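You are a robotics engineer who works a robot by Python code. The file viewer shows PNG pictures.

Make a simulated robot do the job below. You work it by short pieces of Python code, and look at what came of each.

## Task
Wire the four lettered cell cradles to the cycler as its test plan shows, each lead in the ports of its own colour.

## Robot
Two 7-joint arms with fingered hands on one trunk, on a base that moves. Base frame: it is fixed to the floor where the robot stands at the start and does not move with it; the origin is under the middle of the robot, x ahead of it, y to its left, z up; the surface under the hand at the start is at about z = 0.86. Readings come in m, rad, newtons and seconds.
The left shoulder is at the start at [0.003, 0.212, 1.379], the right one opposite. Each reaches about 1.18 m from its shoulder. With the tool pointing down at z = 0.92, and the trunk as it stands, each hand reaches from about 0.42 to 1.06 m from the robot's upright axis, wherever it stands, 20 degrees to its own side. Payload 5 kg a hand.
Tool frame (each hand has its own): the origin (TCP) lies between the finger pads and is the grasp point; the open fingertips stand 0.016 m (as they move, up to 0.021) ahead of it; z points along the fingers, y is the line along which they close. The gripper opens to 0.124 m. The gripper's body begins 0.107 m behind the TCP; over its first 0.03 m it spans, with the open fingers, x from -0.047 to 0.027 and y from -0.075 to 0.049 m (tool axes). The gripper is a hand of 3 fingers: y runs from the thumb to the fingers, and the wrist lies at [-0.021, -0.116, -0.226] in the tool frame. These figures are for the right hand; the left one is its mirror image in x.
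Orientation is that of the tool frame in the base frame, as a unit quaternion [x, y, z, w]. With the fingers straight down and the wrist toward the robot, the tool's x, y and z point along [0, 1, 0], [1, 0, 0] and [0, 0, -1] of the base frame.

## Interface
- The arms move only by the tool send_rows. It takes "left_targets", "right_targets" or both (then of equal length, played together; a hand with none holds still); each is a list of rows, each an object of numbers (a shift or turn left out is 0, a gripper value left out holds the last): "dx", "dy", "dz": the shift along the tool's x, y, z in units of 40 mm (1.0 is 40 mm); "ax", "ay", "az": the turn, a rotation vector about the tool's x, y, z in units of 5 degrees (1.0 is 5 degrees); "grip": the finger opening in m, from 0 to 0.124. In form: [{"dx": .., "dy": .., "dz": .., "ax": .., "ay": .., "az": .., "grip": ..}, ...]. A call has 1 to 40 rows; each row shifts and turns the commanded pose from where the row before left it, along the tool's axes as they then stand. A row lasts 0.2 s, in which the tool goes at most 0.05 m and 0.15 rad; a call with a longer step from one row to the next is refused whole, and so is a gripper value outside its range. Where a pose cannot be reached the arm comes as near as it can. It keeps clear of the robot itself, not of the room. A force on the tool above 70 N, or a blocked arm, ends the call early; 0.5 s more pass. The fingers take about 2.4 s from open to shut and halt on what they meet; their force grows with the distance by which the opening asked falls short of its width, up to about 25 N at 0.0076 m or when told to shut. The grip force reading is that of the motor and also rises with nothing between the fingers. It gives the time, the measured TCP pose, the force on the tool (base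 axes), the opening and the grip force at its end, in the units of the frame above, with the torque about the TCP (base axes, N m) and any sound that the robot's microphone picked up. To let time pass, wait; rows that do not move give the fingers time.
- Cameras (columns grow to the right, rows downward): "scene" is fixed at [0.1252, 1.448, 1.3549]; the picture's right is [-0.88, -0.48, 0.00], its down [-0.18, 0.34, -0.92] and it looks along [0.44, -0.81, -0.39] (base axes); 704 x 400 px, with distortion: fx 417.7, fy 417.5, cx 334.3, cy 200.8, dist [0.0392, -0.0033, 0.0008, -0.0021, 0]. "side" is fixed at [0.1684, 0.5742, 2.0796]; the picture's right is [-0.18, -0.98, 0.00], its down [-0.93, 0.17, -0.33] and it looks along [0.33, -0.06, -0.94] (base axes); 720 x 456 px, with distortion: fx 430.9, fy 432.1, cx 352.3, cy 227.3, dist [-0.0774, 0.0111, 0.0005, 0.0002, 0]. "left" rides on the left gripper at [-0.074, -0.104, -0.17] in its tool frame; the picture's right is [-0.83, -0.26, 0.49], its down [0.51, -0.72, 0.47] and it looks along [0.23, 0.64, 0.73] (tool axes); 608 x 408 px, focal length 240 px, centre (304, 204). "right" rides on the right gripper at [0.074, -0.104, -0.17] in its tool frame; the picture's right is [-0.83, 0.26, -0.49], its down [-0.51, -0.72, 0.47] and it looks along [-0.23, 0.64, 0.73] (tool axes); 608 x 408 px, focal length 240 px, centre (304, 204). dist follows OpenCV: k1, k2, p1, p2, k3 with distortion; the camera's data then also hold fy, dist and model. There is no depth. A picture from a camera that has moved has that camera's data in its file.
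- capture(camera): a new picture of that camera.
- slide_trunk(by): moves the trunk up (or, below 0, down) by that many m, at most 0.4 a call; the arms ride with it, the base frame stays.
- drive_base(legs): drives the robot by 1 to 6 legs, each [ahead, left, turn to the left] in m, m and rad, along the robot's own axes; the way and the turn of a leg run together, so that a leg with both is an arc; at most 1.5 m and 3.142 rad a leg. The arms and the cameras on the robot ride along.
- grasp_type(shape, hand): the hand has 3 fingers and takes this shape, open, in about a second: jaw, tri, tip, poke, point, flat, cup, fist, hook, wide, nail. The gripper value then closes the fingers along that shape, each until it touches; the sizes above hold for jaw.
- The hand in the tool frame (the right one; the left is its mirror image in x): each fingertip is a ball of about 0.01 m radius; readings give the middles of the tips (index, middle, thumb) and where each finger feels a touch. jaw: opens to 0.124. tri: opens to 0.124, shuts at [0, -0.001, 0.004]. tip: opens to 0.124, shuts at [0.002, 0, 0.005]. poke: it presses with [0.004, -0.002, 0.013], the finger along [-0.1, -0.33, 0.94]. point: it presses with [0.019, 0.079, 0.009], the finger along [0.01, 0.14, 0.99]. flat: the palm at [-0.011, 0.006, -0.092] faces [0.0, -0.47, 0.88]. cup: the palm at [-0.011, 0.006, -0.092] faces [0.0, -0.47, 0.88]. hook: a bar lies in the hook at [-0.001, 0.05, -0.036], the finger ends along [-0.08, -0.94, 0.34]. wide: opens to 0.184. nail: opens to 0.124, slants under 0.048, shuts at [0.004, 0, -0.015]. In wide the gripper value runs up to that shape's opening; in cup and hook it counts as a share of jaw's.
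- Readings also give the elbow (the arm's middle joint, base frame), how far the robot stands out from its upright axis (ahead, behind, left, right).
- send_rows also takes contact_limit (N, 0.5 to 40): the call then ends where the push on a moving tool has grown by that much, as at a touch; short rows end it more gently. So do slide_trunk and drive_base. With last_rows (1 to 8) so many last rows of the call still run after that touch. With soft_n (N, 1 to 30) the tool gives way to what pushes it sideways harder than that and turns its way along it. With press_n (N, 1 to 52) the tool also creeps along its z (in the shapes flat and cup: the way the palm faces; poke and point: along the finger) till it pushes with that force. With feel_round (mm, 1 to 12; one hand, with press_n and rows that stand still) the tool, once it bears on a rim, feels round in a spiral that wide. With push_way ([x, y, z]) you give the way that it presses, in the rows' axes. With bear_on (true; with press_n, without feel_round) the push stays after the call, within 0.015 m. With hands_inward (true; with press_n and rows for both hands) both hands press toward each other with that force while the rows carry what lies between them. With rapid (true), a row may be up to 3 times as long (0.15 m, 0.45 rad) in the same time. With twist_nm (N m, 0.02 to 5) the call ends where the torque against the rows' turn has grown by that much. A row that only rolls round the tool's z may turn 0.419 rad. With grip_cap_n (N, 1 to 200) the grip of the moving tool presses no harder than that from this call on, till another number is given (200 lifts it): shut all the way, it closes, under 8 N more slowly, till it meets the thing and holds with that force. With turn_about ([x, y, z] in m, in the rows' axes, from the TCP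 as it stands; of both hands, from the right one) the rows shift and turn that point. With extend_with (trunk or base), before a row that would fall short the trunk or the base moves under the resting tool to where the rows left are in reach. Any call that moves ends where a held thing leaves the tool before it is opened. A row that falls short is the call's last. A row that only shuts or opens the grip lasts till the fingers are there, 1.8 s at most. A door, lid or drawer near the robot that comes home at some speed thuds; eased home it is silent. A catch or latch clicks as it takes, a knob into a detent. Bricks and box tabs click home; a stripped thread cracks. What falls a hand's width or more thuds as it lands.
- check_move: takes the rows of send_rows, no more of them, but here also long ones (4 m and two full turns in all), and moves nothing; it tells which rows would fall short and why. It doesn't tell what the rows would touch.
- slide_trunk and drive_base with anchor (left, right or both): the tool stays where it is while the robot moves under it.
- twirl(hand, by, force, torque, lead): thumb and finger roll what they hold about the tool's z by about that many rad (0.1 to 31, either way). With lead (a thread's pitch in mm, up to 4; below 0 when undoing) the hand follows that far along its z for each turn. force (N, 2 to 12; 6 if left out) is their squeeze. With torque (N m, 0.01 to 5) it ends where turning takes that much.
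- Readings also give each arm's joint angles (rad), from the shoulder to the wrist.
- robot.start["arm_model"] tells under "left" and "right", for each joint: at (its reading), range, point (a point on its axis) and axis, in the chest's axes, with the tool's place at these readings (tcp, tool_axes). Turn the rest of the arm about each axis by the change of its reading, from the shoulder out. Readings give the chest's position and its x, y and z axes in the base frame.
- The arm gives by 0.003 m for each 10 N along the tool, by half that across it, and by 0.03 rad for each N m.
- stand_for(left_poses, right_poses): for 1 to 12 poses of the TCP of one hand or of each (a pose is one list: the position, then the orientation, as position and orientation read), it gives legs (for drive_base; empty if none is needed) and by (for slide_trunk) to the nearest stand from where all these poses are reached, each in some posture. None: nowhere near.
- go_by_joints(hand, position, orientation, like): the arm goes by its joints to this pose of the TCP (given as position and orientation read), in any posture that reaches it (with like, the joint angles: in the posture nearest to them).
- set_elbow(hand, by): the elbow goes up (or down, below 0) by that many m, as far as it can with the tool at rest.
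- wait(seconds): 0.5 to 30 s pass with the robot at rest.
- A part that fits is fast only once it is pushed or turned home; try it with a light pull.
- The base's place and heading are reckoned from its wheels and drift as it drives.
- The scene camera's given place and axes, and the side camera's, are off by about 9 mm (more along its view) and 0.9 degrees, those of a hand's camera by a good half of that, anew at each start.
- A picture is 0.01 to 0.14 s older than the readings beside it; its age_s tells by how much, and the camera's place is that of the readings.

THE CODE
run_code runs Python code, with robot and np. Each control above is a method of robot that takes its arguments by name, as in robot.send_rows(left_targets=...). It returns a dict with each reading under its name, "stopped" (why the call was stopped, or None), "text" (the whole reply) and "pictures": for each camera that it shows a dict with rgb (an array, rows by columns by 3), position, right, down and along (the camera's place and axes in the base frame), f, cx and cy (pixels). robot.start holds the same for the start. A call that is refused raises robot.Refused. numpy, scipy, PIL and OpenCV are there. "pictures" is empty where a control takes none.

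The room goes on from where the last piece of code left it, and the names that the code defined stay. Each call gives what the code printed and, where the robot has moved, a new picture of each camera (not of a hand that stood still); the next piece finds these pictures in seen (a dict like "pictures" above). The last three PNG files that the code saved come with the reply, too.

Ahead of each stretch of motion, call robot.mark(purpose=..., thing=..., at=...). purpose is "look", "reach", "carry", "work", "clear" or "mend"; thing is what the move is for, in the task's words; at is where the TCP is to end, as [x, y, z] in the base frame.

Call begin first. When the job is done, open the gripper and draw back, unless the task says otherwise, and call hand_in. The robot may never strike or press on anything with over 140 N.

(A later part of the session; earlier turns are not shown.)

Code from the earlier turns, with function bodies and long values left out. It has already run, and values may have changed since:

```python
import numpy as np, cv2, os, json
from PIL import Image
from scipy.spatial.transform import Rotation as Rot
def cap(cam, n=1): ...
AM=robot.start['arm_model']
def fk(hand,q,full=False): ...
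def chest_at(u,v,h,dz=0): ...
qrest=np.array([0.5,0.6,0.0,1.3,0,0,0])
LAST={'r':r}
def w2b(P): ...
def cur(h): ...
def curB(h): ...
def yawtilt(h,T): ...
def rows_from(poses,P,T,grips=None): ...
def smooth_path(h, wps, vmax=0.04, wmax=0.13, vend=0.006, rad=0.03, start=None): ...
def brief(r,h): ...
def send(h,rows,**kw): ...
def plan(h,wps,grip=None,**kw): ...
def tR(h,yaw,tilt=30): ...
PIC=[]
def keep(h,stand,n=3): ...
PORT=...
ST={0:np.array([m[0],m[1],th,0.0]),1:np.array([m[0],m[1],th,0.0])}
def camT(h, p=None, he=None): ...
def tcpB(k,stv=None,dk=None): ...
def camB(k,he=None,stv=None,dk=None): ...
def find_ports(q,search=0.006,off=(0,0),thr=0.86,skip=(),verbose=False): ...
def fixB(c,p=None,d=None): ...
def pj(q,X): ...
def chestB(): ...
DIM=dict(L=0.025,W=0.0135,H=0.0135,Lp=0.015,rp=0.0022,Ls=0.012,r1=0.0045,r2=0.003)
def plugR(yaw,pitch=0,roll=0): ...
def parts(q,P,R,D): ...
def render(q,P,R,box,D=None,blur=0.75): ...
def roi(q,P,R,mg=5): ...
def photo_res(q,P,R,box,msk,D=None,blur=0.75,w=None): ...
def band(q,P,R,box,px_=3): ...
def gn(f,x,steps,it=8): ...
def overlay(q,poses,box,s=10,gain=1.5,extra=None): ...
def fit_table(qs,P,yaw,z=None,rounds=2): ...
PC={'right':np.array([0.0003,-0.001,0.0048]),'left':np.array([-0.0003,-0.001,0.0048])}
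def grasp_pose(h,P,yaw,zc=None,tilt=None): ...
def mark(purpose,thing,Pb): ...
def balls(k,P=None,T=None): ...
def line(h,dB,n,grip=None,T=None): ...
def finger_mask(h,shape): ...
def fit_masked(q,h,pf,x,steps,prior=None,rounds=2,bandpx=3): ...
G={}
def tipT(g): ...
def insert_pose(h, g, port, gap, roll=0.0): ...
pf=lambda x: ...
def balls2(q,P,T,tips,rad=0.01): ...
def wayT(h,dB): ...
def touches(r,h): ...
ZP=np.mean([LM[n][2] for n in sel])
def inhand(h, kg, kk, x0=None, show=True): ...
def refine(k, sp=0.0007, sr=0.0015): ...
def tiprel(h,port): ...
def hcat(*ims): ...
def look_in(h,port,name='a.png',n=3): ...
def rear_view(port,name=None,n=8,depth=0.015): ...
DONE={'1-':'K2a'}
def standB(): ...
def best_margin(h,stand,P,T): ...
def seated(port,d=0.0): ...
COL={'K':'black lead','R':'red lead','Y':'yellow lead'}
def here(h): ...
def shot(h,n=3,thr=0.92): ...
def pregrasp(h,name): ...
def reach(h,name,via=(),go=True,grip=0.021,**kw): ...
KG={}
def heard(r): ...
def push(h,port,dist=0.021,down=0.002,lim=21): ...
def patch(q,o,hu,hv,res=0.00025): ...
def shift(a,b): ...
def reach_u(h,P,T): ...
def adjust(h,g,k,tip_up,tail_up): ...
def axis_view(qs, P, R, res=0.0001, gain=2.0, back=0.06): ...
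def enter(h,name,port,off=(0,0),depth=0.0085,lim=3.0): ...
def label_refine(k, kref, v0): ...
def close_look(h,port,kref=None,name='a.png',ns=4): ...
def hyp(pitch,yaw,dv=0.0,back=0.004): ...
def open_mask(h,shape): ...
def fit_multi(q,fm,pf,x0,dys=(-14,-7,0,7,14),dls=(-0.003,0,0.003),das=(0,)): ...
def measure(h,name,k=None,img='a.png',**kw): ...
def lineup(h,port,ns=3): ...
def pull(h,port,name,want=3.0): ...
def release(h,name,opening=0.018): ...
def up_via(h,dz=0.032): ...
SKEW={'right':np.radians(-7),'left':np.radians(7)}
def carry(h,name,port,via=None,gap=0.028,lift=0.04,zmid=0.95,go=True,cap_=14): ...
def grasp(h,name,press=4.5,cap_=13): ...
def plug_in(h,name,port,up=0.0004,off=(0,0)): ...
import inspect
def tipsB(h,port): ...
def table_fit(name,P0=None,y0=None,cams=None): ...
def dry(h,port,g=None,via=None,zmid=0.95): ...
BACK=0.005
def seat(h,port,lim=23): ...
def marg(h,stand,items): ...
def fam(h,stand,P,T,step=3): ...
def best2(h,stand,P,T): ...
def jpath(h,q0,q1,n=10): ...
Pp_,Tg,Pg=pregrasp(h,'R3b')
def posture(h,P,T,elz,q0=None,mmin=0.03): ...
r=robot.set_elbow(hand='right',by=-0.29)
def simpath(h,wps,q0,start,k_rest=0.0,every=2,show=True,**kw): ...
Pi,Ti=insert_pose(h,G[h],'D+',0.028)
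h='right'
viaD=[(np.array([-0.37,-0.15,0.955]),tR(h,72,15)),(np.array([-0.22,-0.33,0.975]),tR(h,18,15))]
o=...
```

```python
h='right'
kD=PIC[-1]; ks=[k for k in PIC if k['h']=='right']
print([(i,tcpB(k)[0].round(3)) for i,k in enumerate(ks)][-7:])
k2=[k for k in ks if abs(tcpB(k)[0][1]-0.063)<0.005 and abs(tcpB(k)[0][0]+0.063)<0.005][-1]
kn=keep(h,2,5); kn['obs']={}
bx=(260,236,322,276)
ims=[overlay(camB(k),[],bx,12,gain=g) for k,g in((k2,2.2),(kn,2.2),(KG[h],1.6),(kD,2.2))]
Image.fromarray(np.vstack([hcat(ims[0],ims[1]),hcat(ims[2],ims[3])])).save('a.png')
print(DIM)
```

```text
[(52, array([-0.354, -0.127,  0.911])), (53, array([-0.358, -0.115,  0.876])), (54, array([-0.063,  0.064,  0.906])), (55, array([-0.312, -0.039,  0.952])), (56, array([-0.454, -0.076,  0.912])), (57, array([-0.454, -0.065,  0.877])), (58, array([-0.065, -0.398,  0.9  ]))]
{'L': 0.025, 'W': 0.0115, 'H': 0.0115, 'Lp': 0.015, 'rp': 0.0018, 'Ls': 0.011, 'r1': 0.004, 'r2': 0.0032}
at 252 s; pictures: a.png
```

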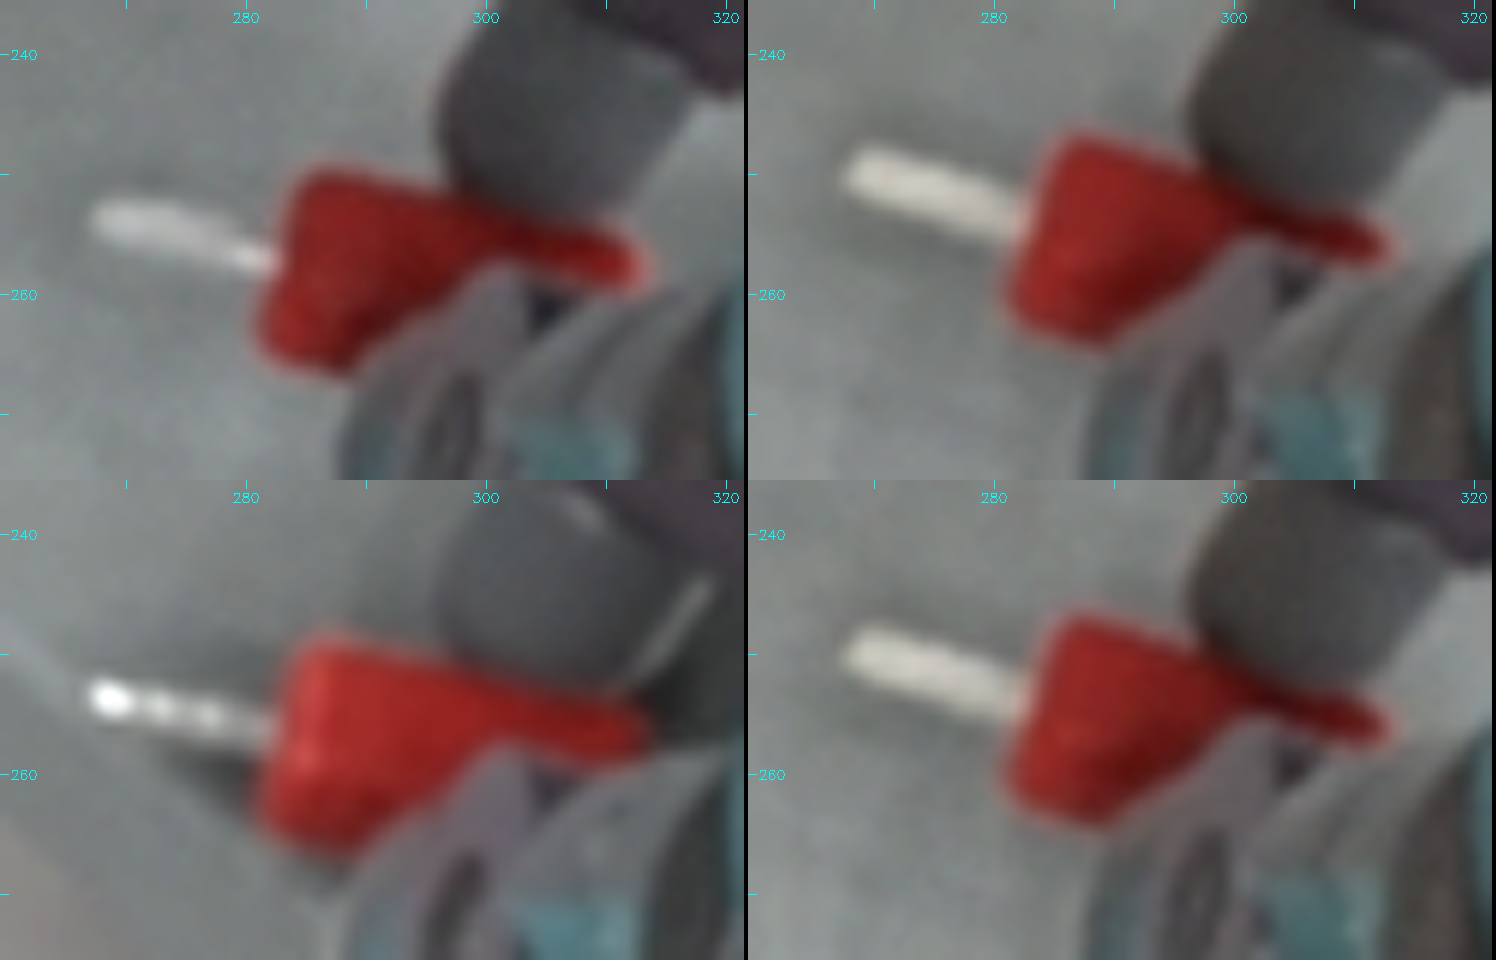

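```python
h='right'
def inhand(h,kg,kk,x0=None,show=True):
    Pg_,Tg_=tcpB(kg); q=camT(h,kk['p']); y0=yawtilt(h,Tg_)[0]-SKEW[h]; c=Pg_+Tg_@PC[h]
    pf=lambda x:(Tg_.T@(np.r_[x[:2],ZP]-Pg_),Tg_.T@plugR(x[2]))
    fm=finger_mask(h,q['rgb'].shape); xs=np.r_[c[:2]+BACK*np.array([np.cos(y0),np.sin(y0)]),y0] if x0 is None else x0
    P0,R0=pf(xs); b=roi(q,P0,R0,10); mk=band(q,P0,R0,b,7)&fm[b[1]:b[3],b[0]:b[2]]; n=np.array([-np.sin(y0),np.cos(y0),0]); cand=[]
    for dl in(0,-0.002,0.002):
        for dy in(0,-0.1,0.1) if dl==0 else (0,):
            x_,rm,sd=fit_masked(q,h,pf,xs+n*dl+[0,0,dy],[3e-4,3e-4,0.02],rounds=3)
            cand.append((np.sqrt(np.mean(photo_res(q,*pf(x_),b,mk,blur=0.85)**2)),x_,rm))
    sc,x_,rm=min(cand,key=lambda c:c[0])
    g=pf(x_); print('   in hand',g[0].round(4),'skew %.1f'%np.degrees(x_[2]-yawtilt(h,Tg_)[0]),'tip',tipT(g).round(4),'rms %.1f'%rm,np.round([c[0] for c in cand],1),'tcp z at grasp %.4f'%Pg_[2])
    return g
k=lineup(h,'D+',ns=8)
kB=[k_ for k_ in ks if abs(tcpB(k_)[0][1]-0.32)<0.005 and abs(tcpB(k_)[0][0]+0.062)<0.005][-1]
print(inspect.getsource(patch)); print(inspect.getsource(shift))
a=patch(camB(kB),[0.06,0.279,0.968],0.05,0.03); b=patch(camB(k),[0.06,-0.439,0.968],0.05,0.03)
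Image.fromarray(np.clip(hcat(a,b)*1.5,0,255).astype(np.uint8)).save('b.png')
```

```text
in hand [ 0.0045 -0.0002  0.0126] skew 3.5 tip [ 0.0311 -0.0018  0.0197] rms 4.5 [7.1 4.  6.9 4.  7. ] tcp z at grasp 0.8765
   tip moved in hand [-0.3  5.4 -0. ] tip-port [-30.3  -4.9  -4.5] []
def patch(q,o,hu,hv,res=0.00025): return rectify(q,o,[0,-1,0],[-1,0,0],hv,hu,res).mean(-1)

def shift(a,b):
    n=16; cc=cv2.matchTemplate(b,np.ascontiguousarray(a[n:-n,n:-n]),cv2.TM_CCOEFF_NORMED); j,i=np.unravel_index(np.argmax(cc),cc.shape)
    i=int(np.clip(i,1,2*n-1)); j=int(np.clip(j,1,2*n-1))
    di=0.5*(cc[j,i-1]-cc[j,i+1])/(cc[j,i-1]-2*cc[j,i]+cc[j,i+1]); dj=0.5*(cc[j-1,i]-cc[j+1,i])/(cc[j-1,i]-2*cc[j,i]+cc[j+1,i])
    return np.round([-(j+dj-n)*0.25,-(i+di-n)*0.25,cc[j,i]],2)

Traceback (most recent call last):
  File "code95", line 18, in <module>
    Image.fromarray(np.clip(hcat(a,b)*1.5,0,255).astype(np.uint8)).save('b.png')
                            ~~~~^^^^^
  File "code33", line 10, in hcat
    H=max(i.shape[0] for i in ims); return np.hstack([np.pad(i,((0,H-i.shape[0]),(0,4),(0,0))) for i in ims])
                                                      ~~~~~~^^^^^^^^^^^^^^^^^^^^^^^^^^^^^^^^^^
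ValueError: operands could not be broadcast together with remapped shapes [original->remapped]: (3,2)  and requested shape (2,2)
at 252 s; pictures: a.png
```

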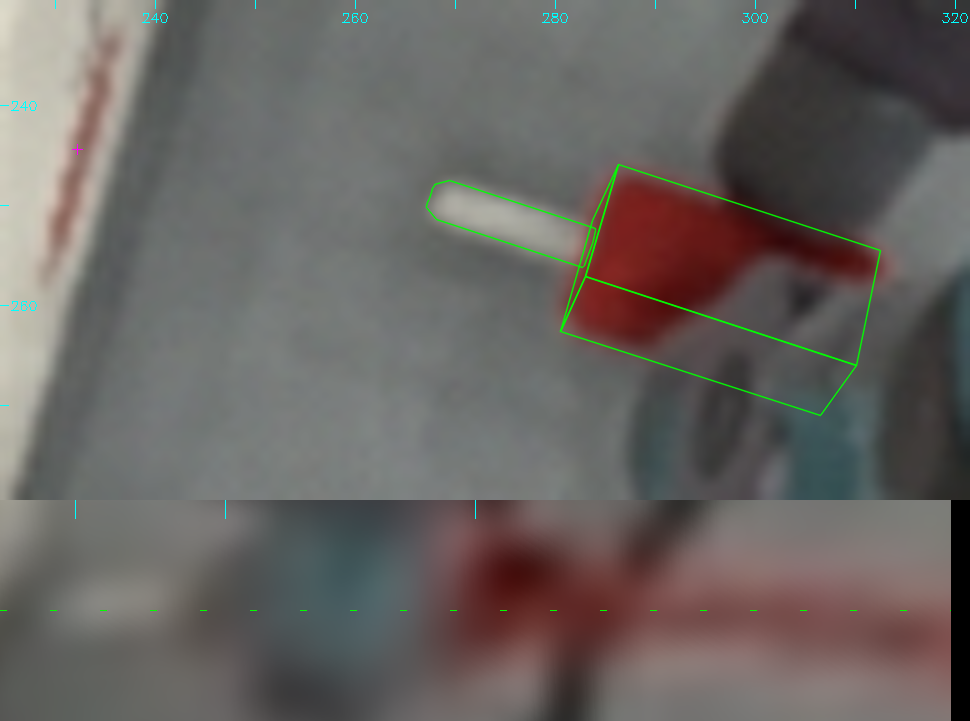

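```python
h='right'
for o in([0.032,0.008,0.968],[0.032,-0.008,0.968],[0.072,0.006,0.968],[0.072,-0.006,0.968]):
    o=np.array(o); print(shift(patch(camB(kB),o+[0,PORT['B-'][1],0],0.014,0.013),patch(camB(k),o+[0,PORT['D-'][1],0],0.014,0.013)))
print(find_ports(camB(k),thr=0.8,skip=DONE,verbose=True)); print(find_ports(camB(kB),thr=0.8,verbose=True))
```

```text
[-0.66  0.44  0.96]
[-0.66  0.53  0.96]
[-0.73  0.4   0.95]
[-0.73  0.47  0.98]
{}
    AT cc 0.972 True [ 0.  -0.1]
    B+ cc 0.937 False [-0.1  0.8]
    B- cc 0.713 True [-3.  -4.6]
    BT cc 0.895 False [ 0.4 -0.9]
    2- cc 0.383 False [-4.  3.]
    3- cc 0.232 False [5.1 5.5]
    4+ cc 0.358 False [4.8 2.1]
    T1 cc 0.784 False [ 0.6 -0.4]
{'AT': array([201.42206935, 347.2058867 ])}
at 252 s; pictures: none, as the robot has not moved
```

```python
h='right'
ok=plug_in(h,'R3b','D+',up=0.0005,off=(0.0004,0))
```

```text
t 253.1 right stopped None | B [-0.0382 -0.3978  0.9053] yaw -3.4 tilt 15.2 roll -0.3 | F [-0.1  0.3 -0.4] w 0.0037 gf 6.2 | q [0.752, 0.267, -0.26, 1.274, -0.319, -1.721, 1.735] el [-0.54 -0.34  1.03]
    right_touch: [[0.0022, 0.0069, 0.0058], -, [0.0011, -0.0063, 0.0054]] / right joints allow a turn about the tool's z of: [1.745, -4.712]
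   tip [-3.2 -0.1  1.3]
t 255.1 right stopped stopped in row 7 (right hand): the force on the tool changed by as much as was asked; the commanded pose now lies on the row's line, as far along as the tool got | B [-0.0313 -0.3973  0.9046] yaw -3.4 tilt 15.0 roll -0.4 | F [-0.1  0.  -0.3] w 0.0023 gf 9.9 | q [0.768, 0.262, -0.26, 1.243, -0.323, -1.707, 1.738] el [-0.53 -0.33  1.03]
    right_touch: [[0.0019, 0.0082, 0.0065], -, [0.0016, -0.004, 0.0054]] / right joints allow a turn about the tool's z of: [1.571, -4.712] / stopped in row 7 (right hand): the force on the tool changed by as much as was asked; the commanded pose now lies on the row's line, as far along as the tool got
   tip [3.7 0.3 0.5]
t 256.6 right stopped stopped in row 3 (right hand): the force on the tool changed by as much as was asked; the commanded pose now lies on the row's line, as far along as the tool got | B [-0.0277 -0.3986  0.9076] yaw -3.6 tilt 14.7 roll -0.4 | F [-3.6 -0.3  0.6] w 0.0046 gf 14.0 | q [0.782, 0.258, -0.26, 1.227, -0.325, -1.71, 1.733] el [-0.53 -0.33  1.03]
    right_touch: [[0.0023, 0.0077, 0.005], -, [-0.0004, -0.0051, 0.0043]] / right joints allow a turn about the tool's z of: [1.571, -4.538] / stopped in row 3 (right hand): the force on the tool changed by as much as was asked; the commanded pose now lies on the row's line, as far along as the tool got
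   tip [ 7.2 -1.1  3.3]
t 258.3 right stopped None | B [-0.016  -0.3997  0.9131] yaw -4.1 tilt 14.3 roll -0.6 | F [-20.   -0.   -0.1] w 0.0043 gf 21.7 | q [0.819, 0.246, -0.26, 1.169, -0.33, -1.7, 1.733] el [-0.52 -0.32  1.05]
    right_touch: [[0.0008, 0.0083, 0.0073], -, [-0.0076, -0.0041, 0.0021]] / right joints allow a turn about the tool's z of: [1.396, -3.665]
   tip [18.9 -2.5  8.6] fingers [[-12.7, -15.8, 14.8], [-23.8, 9.9, 15.6]]
NOT SEATED
     [ 0.89 -0.51  0.96]
     [ 0.74 -0.56  0.96]
     [ 0.66 -0.43  0.94]
     [ 0.61 -0.45  0.96]
   label refine [-0.1 -0.4  0.1 -0.7  0.6  0.1]
at 259 s; pictures: scene, right, side, a.png
```

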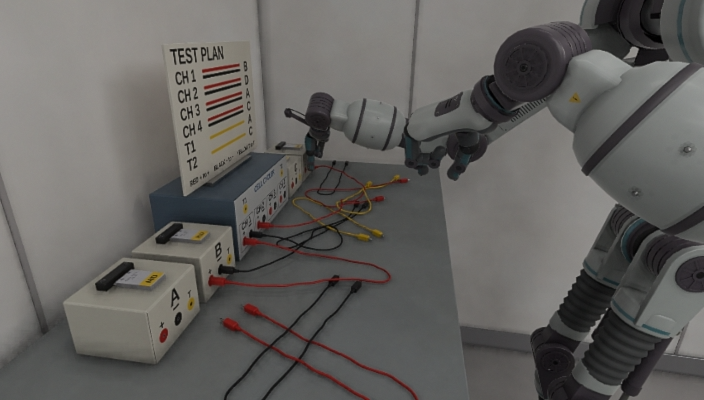

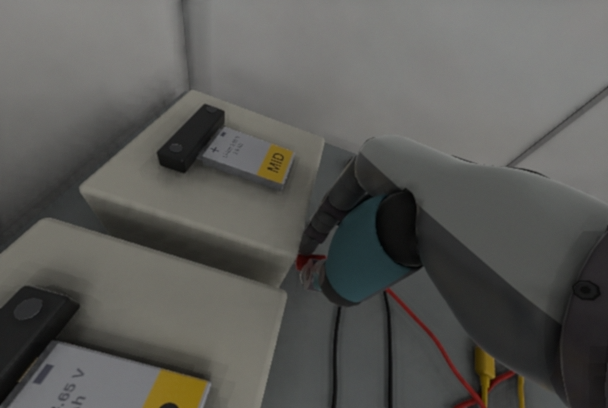

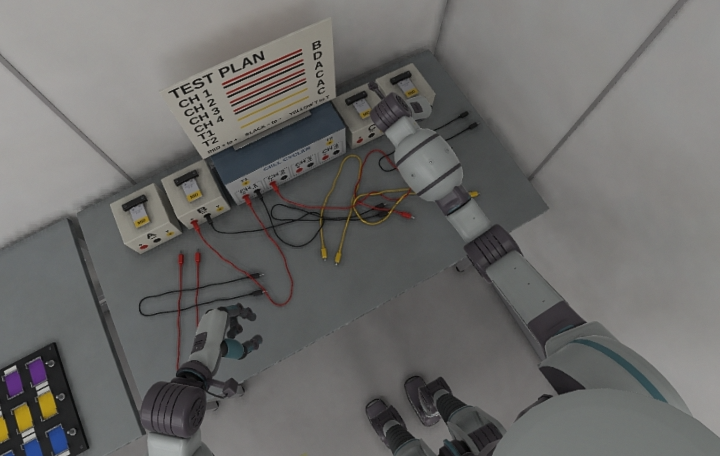

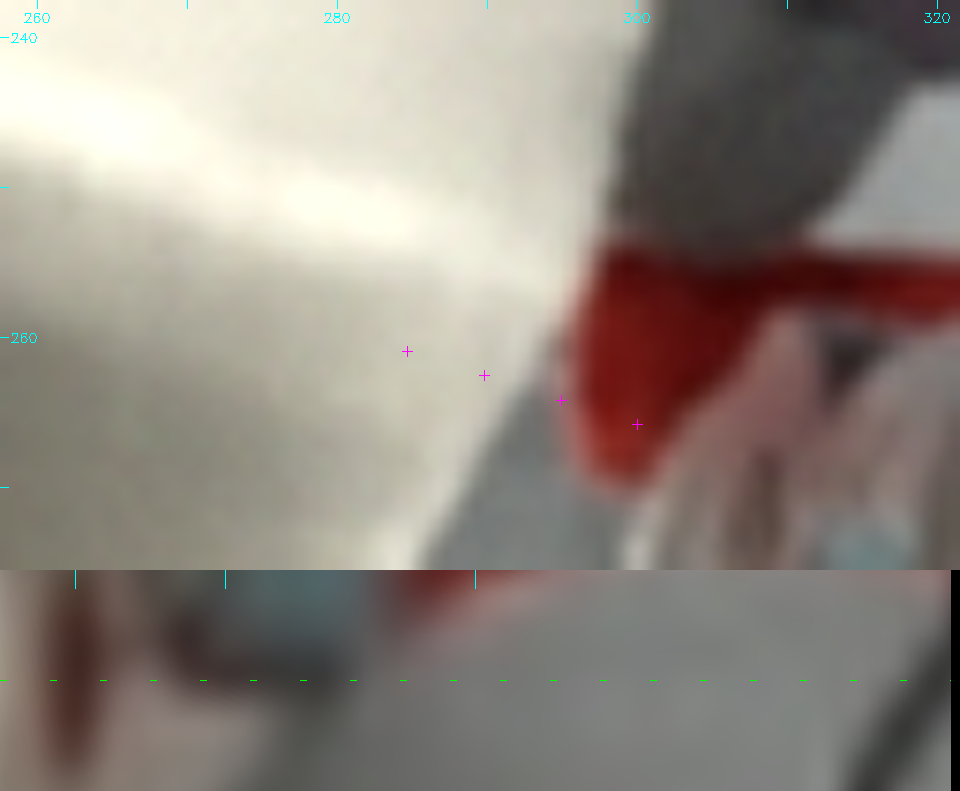

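```python
print(LAST['r']['text'])
print(w2b(LAST['r']['left_position']))
qc=fixB('scene',cap('scene',8)); c=pj(qc,PORT['D+'])[0]
a=overlay(qc,[],(c[0]-8,c[1]-18,c[0]+32,c[1]+12),20,gain=2,extra=[PORT['D+'][None],(PORT['D+']+[-0.04,0,0])[None],(PORT['D+']+[-0.09,0,0])[None]])
kl=keep('left',2,6); ql=camB(kl); c=pj(ql,PORT['D+'])[0]
b=overlay(ql,[],(c[0]-10,c[1]-18,c[0]+30,c[1]+12),20,gain=2,extra=[PORT['D+'][None],(PORT['D+']+[-0.04,0,0])[None],(PORT['D+']+[-0.09,0,0])[None]])
Image.fromarray(hcat(a,b)).save('a.png')
```

```text
t: 258.3
left_position: [0.3016, 0.7834, 1.1262]
left_orientation: [0.625, 0.737, -0.162, 0.201]
left_force: [-0.4, 0.0, 0.2]
left_moment: [0.02, -0.02, -0.01]
left_grip_width: 0.0281
left_grasp_force: 0.0
left_shape: tip
left_fingertips: [[-0.0014, 0.0237, 0.0056], [0.0132, -0.0042, -0.0575], [0.001, -0.0261, 0.004]]
left_joint angles: [-0.019, 0.953, 0.274, 2.384, 1.311, -1.267, 0.606]
left_elbow: [-0.2221, 0.9592, 1.1086]
right_position: [0.8902, 0.2845, 0.9131]
right_orientation: [0.984, 0.129, 0.124, -0.011]
right_force: [-18.9, -6.5, -0.1]
right_moment: [-0.06, 0.07, -0.2]
right_grip_width: 0.0043
right_grasp_force: 21.7
right_shape: tip
right_fingertips: [[0.003, 0.0135, 0.0057], [-0.0114, -0.0031, -0.0709], [-0.0092, -0.0113, 0.0016]]
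right_touch: [[0.0008, 0.0083, 0.0073], -, [-0.0076, -0.0041, 0.0021]]
right_joint angles: [0.819, 0.246, -0.26, 1.169, -0.33, -1.7, 1.733]
right_elbow: [0.3893, 0.1921, 1.0494]
right joints allow a turn about the tool's z of: [1.396, -3.665]
trunk travel left (down, up): [-0.565, -0.001]
robot x, y, heading: [-0.0198, 0.3865, 0.335]
stands out: [0.88, 0.26, 0.704, 0.446]
chest position: [-0.042, 0.3776, 1.3815]
chest axes: [[0.9384, 0.3276, -0.1097], [-0.3296, 0.9441, -0.0001], [0.1035, 0.0363, 0.994]]
[-0.41092426  0.26312106  1.12618036]
at 259 s; pictures: a.png
```

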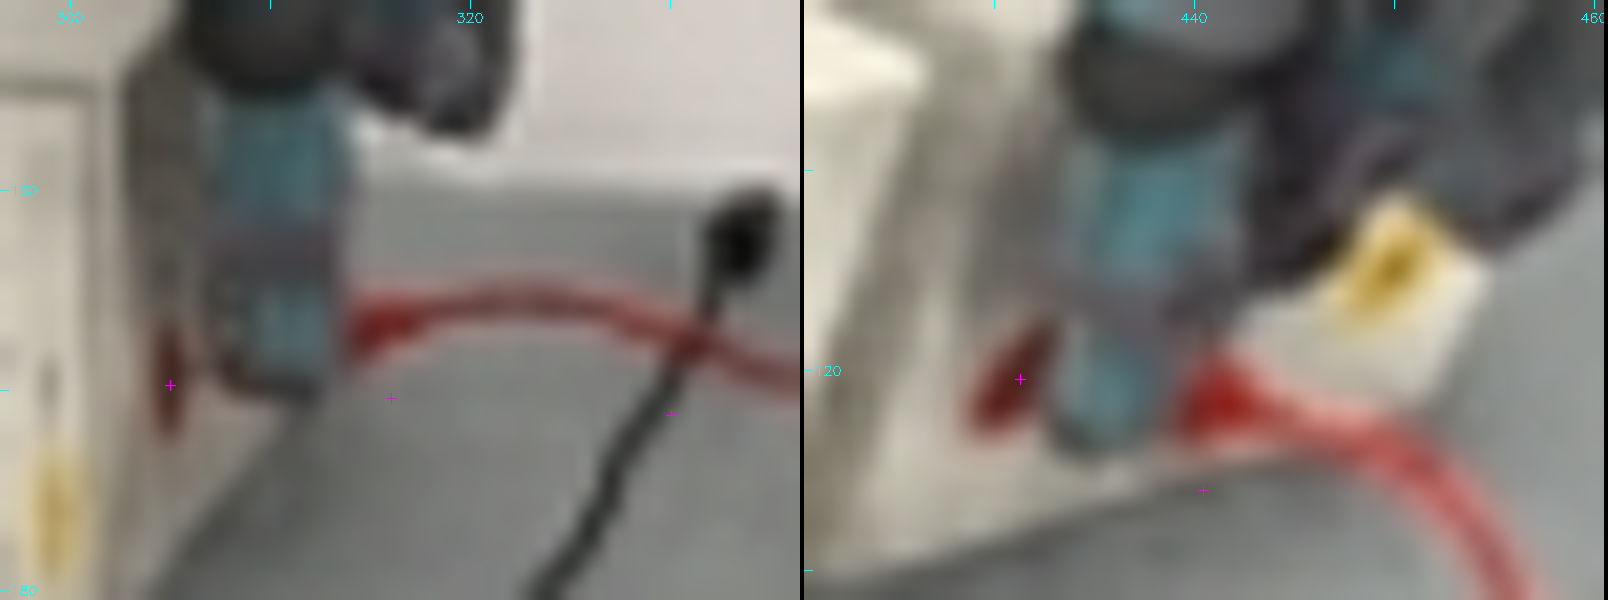

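```python
h='right'
def views(port,name='a.png',hh=None):
    qc=fixB('scene',cap('scene',6)); c=pj(qc,PORT[port])[0]; ex=[(PORT[port]+[-d,0,0])[None] for d in(0,0.025,0.04,0.09)]
    s=0.11*418/np.linalg.norm(PORT[port]-qc['position']); z=int(700/(1.25*s))
    a=overlay(qc,[],(c[0]-0.25*s,c[1]-0.5*s,c[0]+s,c[1]+0.4*s),z,gain=2,extra=ex)
    k=keep(hh or h,max(ST),2); k['obs']={}; bx=(268,238,328,278) if (hh or h)=='right' else (280,238,340,278)
    b=overlay(camB(k),[],bx,12,gain=2.2,extra=[(PORT[port]+[-d,0,0])[None] for d in(0,0.005,0.01,0.015,0.04)])
    Image.fromarray(hcat(a,b)).save(name)
mark('mend',COL['R'],curB(h)[0]+[-0.012,0,-0.008])
r=send(h,line(h,[-0.007,0,-0.002],3)); print(tiprel(h,'D+'),tipsB(h,'D+').tolist(),r['chest axes'][2],r['chest position'])
views('D+')
```

```text
t 259.6 right stopped None | B [-0.0183 -0.3992  0.9125] yaw -3.8 tilt 15.0 roll -0.6 | F [-5.7 -3.   3.1] w 0.0042 gf 21.5 | q [0.803, 0.251, -0.258, 1.192, -0.333, -1.696, 1.735] el [-0.52 -0.33  1.04]
    right_touch: [[0.0005, 0.0083, 0.0063], -, [-0.0073, -0.0043, 0.0037]] / right joints allow a turn about the tool's z of: [1.396, -3.84]
[16.7 -1.9  8.4] [[-15.0, -15.3, 14.3], [-25.8, 10.1, 14.8]] [0.1045, 0.0364, 0.9939] [-0.041, 0.3775, 1.3816]
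at 260 s; pictures: scene, side, a.png
```

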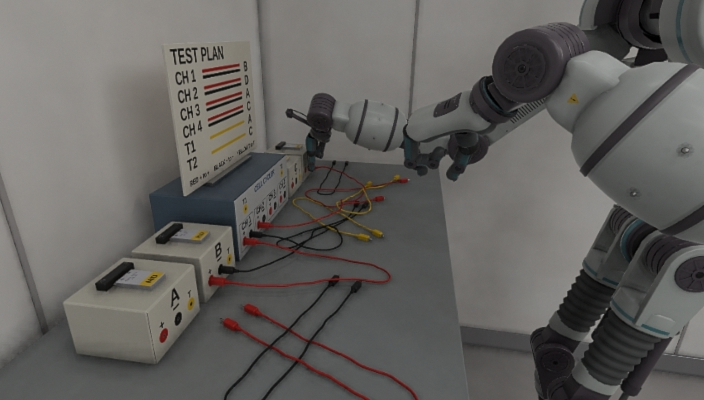

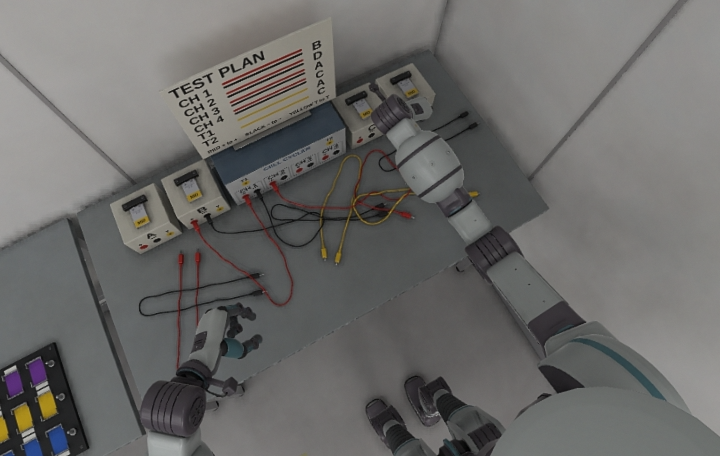

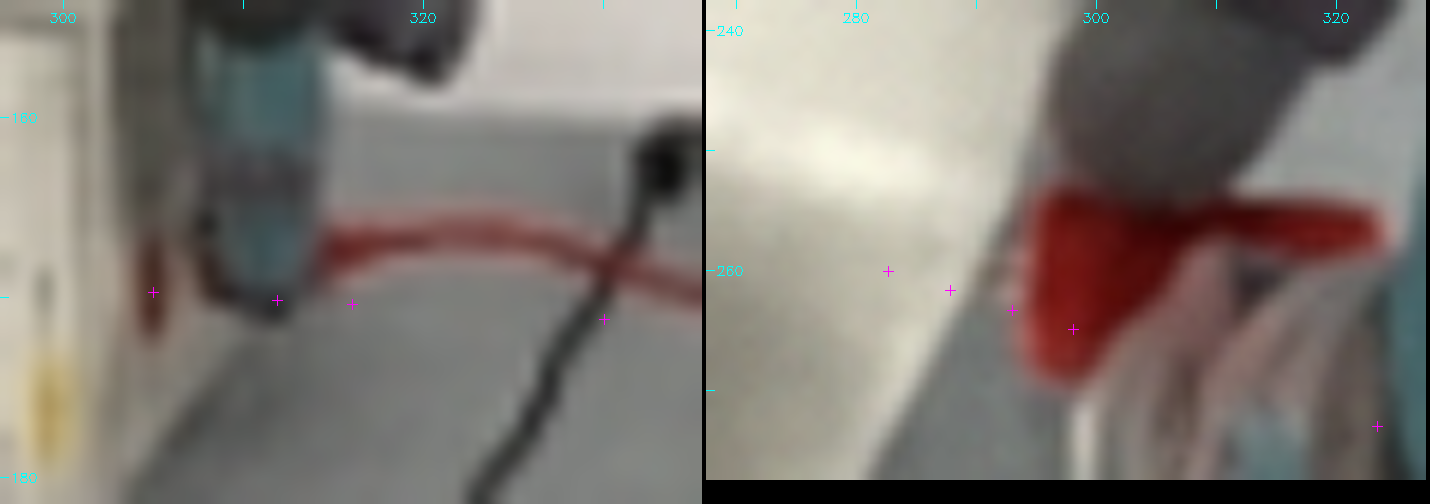

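```python
h='right'
r=send(h,line(h,[-0.0015,0.0015,-0.007],5)+[{},{}],grip_cap_n=18); print(tiprel(h,'D+'),tipsB(h,'D+').tolist(),r['chest axes'][2])
views('D+')
```

```text
t 261.2 right stopped None | B [-0.0197 -0.4004  0.9067] yaw -3.8 tilt 15.2 roll -0.6 | F [-6.2 -6.2  6.7] w 0.0031 gf 17.5 | q [0.796, 0.25, -0.257, 1.194, -0.337, -1.688, 1.742] el [-0.52 -0.33  1.04]
    right_touch: [[0.0016, 0.0076, 0.0069], -, [-0.0072, -0.0042, 0.0047]] / right joints allow a turn about the tool's z of: [1.396, -3.84]
[15.4 -3.1  2.7] [[-16.0, -17.3, 8.9], [-27.2, 8.9, 9.0]] [0.1045, 0.0363, 0.9939]
at 261 s; pictures: scene, right, side, a.png
```

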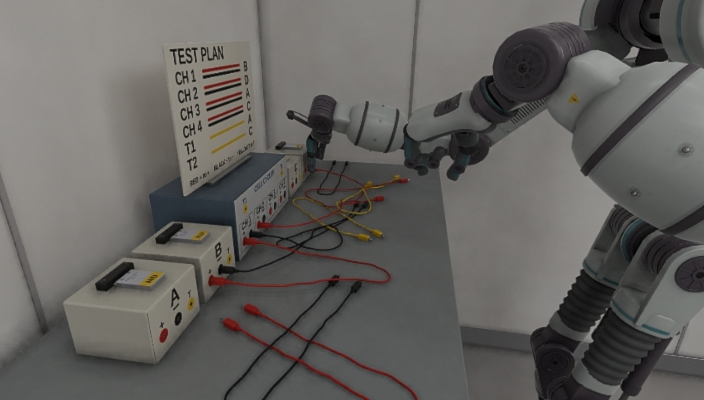

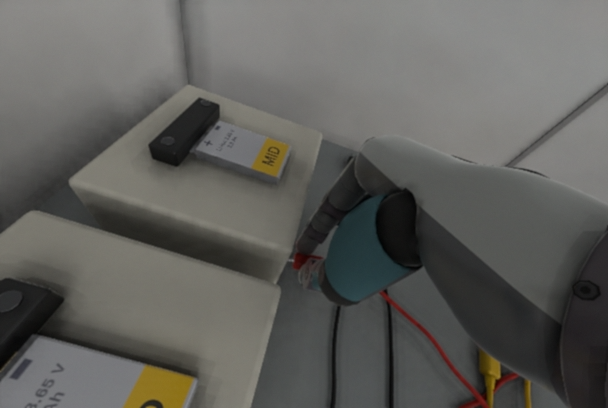

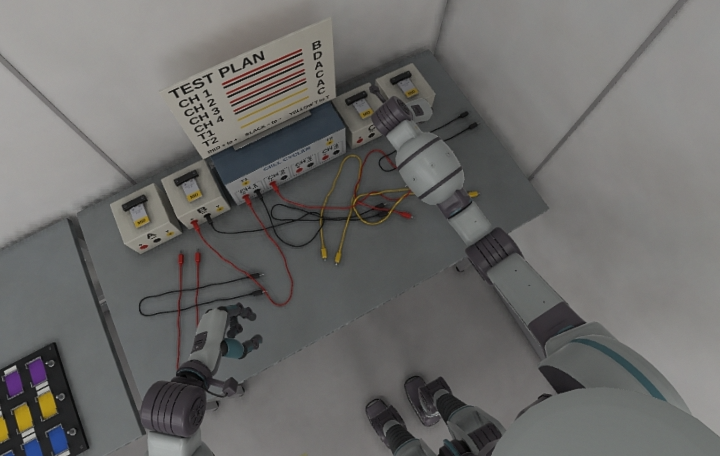

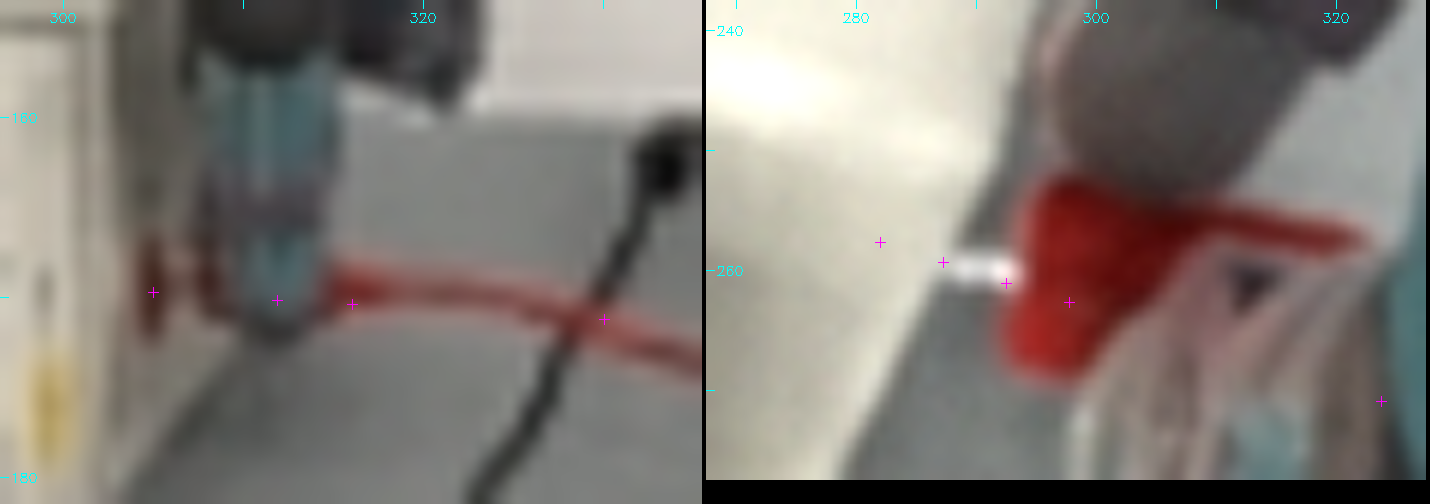

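```python
h='right'
def swing(h,piv,dyaw,dpitch,shift=(0,0,0),n=4):
    P,T=curB(h); R=plugR(np.radians(dyaw),np.radians(dpitch))
    ps=[]
    for s in np.arange(1,n+1)/n:
        Rs=Rot.from_rotvec(Rot.from_matrix(R).as_rotvec()*s).as_matrix(); ps.append((piv+Rs@(P-piv)+np.array(shift)*s,Rs@T))
    return rows_from(ps,P,T,[None]*n)
rows=swing(h,PORT['D+']+[0.004,0,0],-8,4,(0,-0.0012,0.0015))
r=send(h,rows+[{},{}],grip_cap_n=13); print(tipsB(h,'D+').tolist(),r['chest axes'][2])
views('D+')
```

```text
t 262.6 right stopped None | B [-0.0185 -0.3964  0.9056] yaw -11.5 tilt 19.0 roll -0.3 | F [-2.1 -3.   5.3] w 0.0033 gf 13.3 | q [0.796, 0.216, -0.241, 1.175, -0.4, -1.709, 1.881] el [-0.52 -0.31  1.04]
    right_touch: [[0.0012, 0.0078, 0.0078], -, [-0.0069, -0.0039, 0.0046]] / right joints allow a turn about the tool's z of: [1.571, -4.887]
[[-16.5, -13.7, 8.0], [-22.3, 14.2, 6.0]] [0.1049, 0.0366, 0.9938]
at 263 s; pictures: scene, right, side, a.png
```

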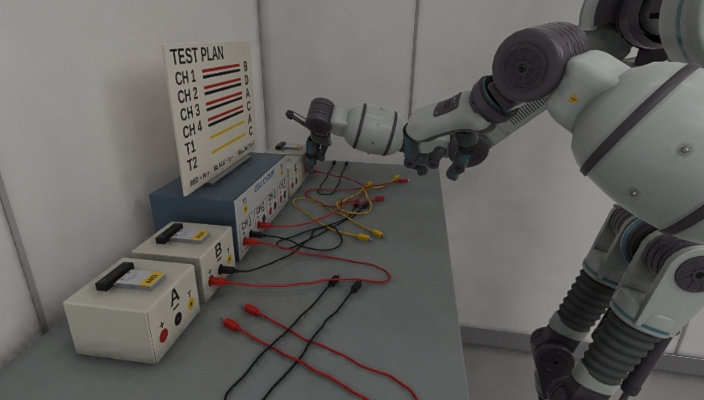

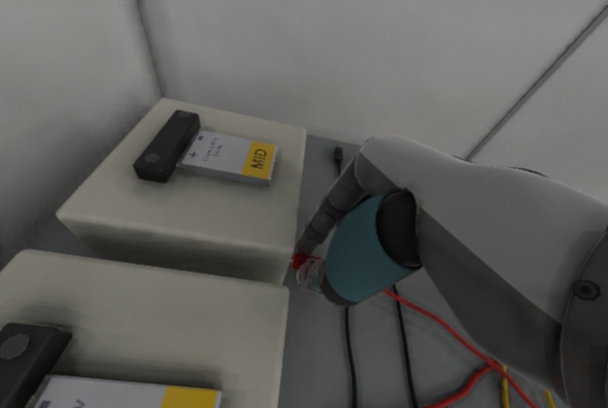

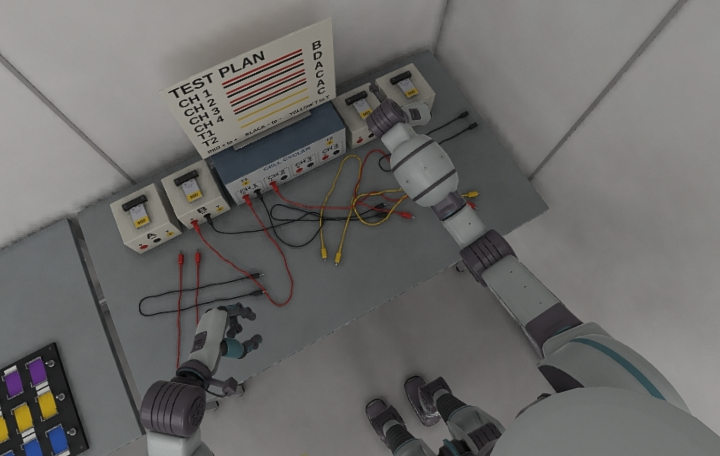

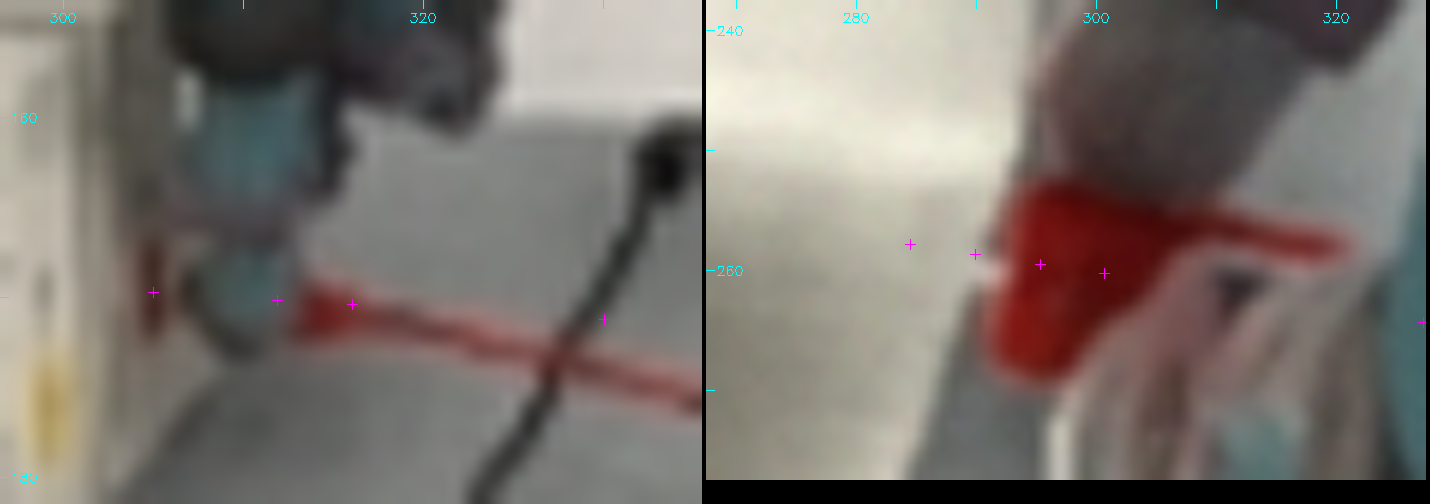

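```python
h='right'
r=send(h,line(h,[0.0045,-0.0005,0.0012],3),contact_limit=7); print(tipsB(h,'D+').tolist(),r['chest axes'][2],heard(r))
views('D+')
```

```text
t 263.5 right stopped None | B [-0.017  -0.397   0.9058] yaw -11.6 tilt 18.9 roll -0.4 | F [-5.8 -3.5  4. ] w 0.0019 gf 13.1 | q [0.805, 0.213, -0.241, 1.162, -0.401, -1.709, 1.881] el [-0.52 -0.31  1.04]
    right_touch: [[0.0018, 0.007, 0.0084], -, [-0.0078, -0.0026, 0.0041]] / right joints allow a turn about the tool's z of: [1.396, -4.887]
[[-15.0, -14.3, 8.2], [-22.6, 13.5, 7.3]] [0.1048, 0.0364, 0.9938]
at 264 s; pictures: scene, side, a.png
```

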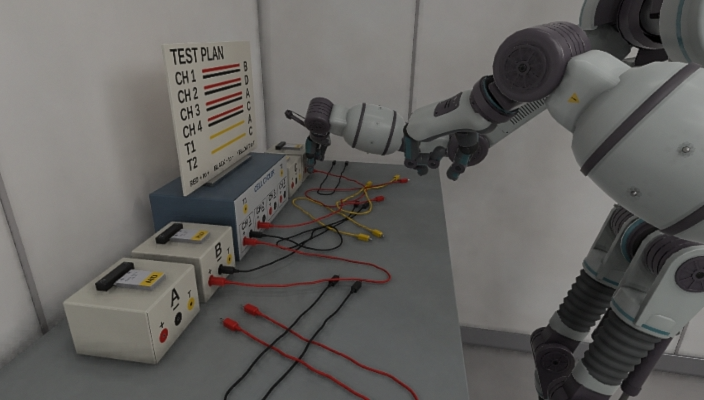

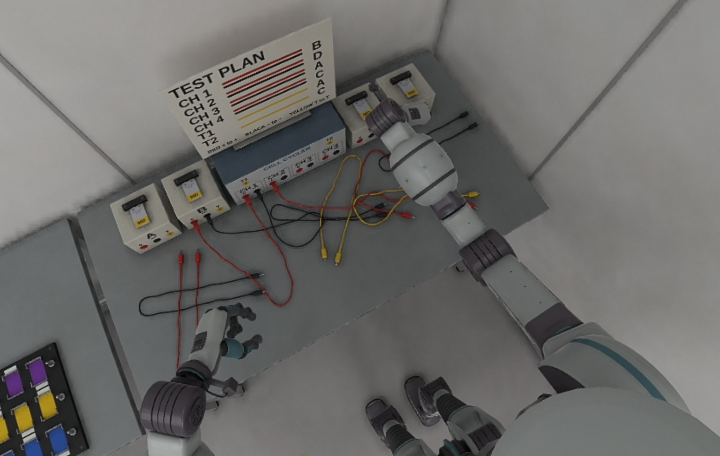

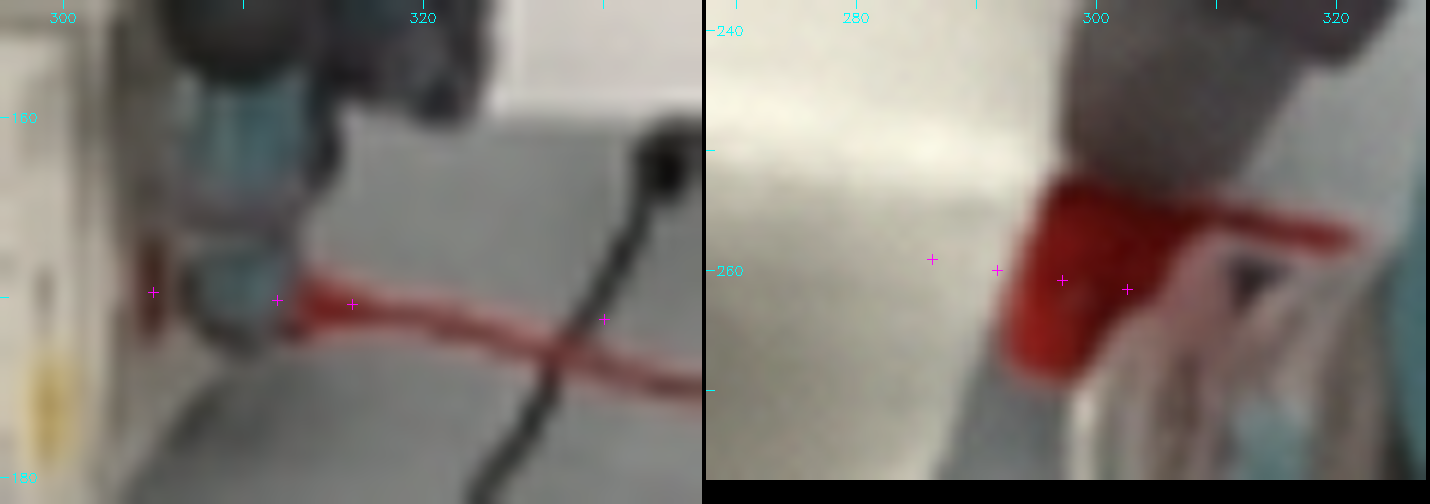

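```python
h='right'
rows=line(h,[-0.002,-0.001,0.001],1)+[dict(grip=0.019)]
r=send(h,rows); print(tipsB(h,'D+').tolist())
def regrip_pose(h,port,u=-0.0235,yaw=None,tilt=15):
    T=tR(h,(-6 if h=='right' else 6) if yaw is None else yaw,tilt); m=np.array(LAST['r'][h+'_fingertips'])[[0,2]].mean(0)
    return PORT[port]+[u,0,0.0012]-T@m,T
Pq,Tq=regrip_pose(h,'D+')
r=send(h,plan(h,[(Pq,Tq)],vmax=0.006,vend=0.003,wmax=0.06)); print(tipsB(h,'D+').tolist())
views('D+')
```

```text
t 266.1 right stopped None | B [-0.0166 -0.3965  0.9016] yaw -11.5 tilt 18.8 roll -0.2 | F [-0.2  1.  -0.2] w 0.0188 gf 0.0 | q [0.799, 0.215, -0.239, 1.164, -0.4, -1.702, 1.881] el [-0.52 -0.31  1.04]
    right joints allow a turn about the tool's z of: [1.396, -4.887]
[[-16.9, -19.2, 2.2], [-11.1, 20.6, 4.2]]
t 267.2 right stopped None | B [-0.0266 -0.3974  0.9017] yaw -6.2 tilt 15.3 roll 0.0 | F [ 0.3 -0.1 -0.5] w 0.0188 gf 0.0 | q [0.787, 0.236, -0.239, 1.199, -0.351, -1.71, 1.77] el [-0.53 -0.32  1.04]
    right joints allow a turn about the tool's z of: [1.571, -4.712]
[[-25.4, -20.0, 2.0], [-23.2, 20.1, 4.3]]
at 267 s; pictures: scene, right, side, a.png
```

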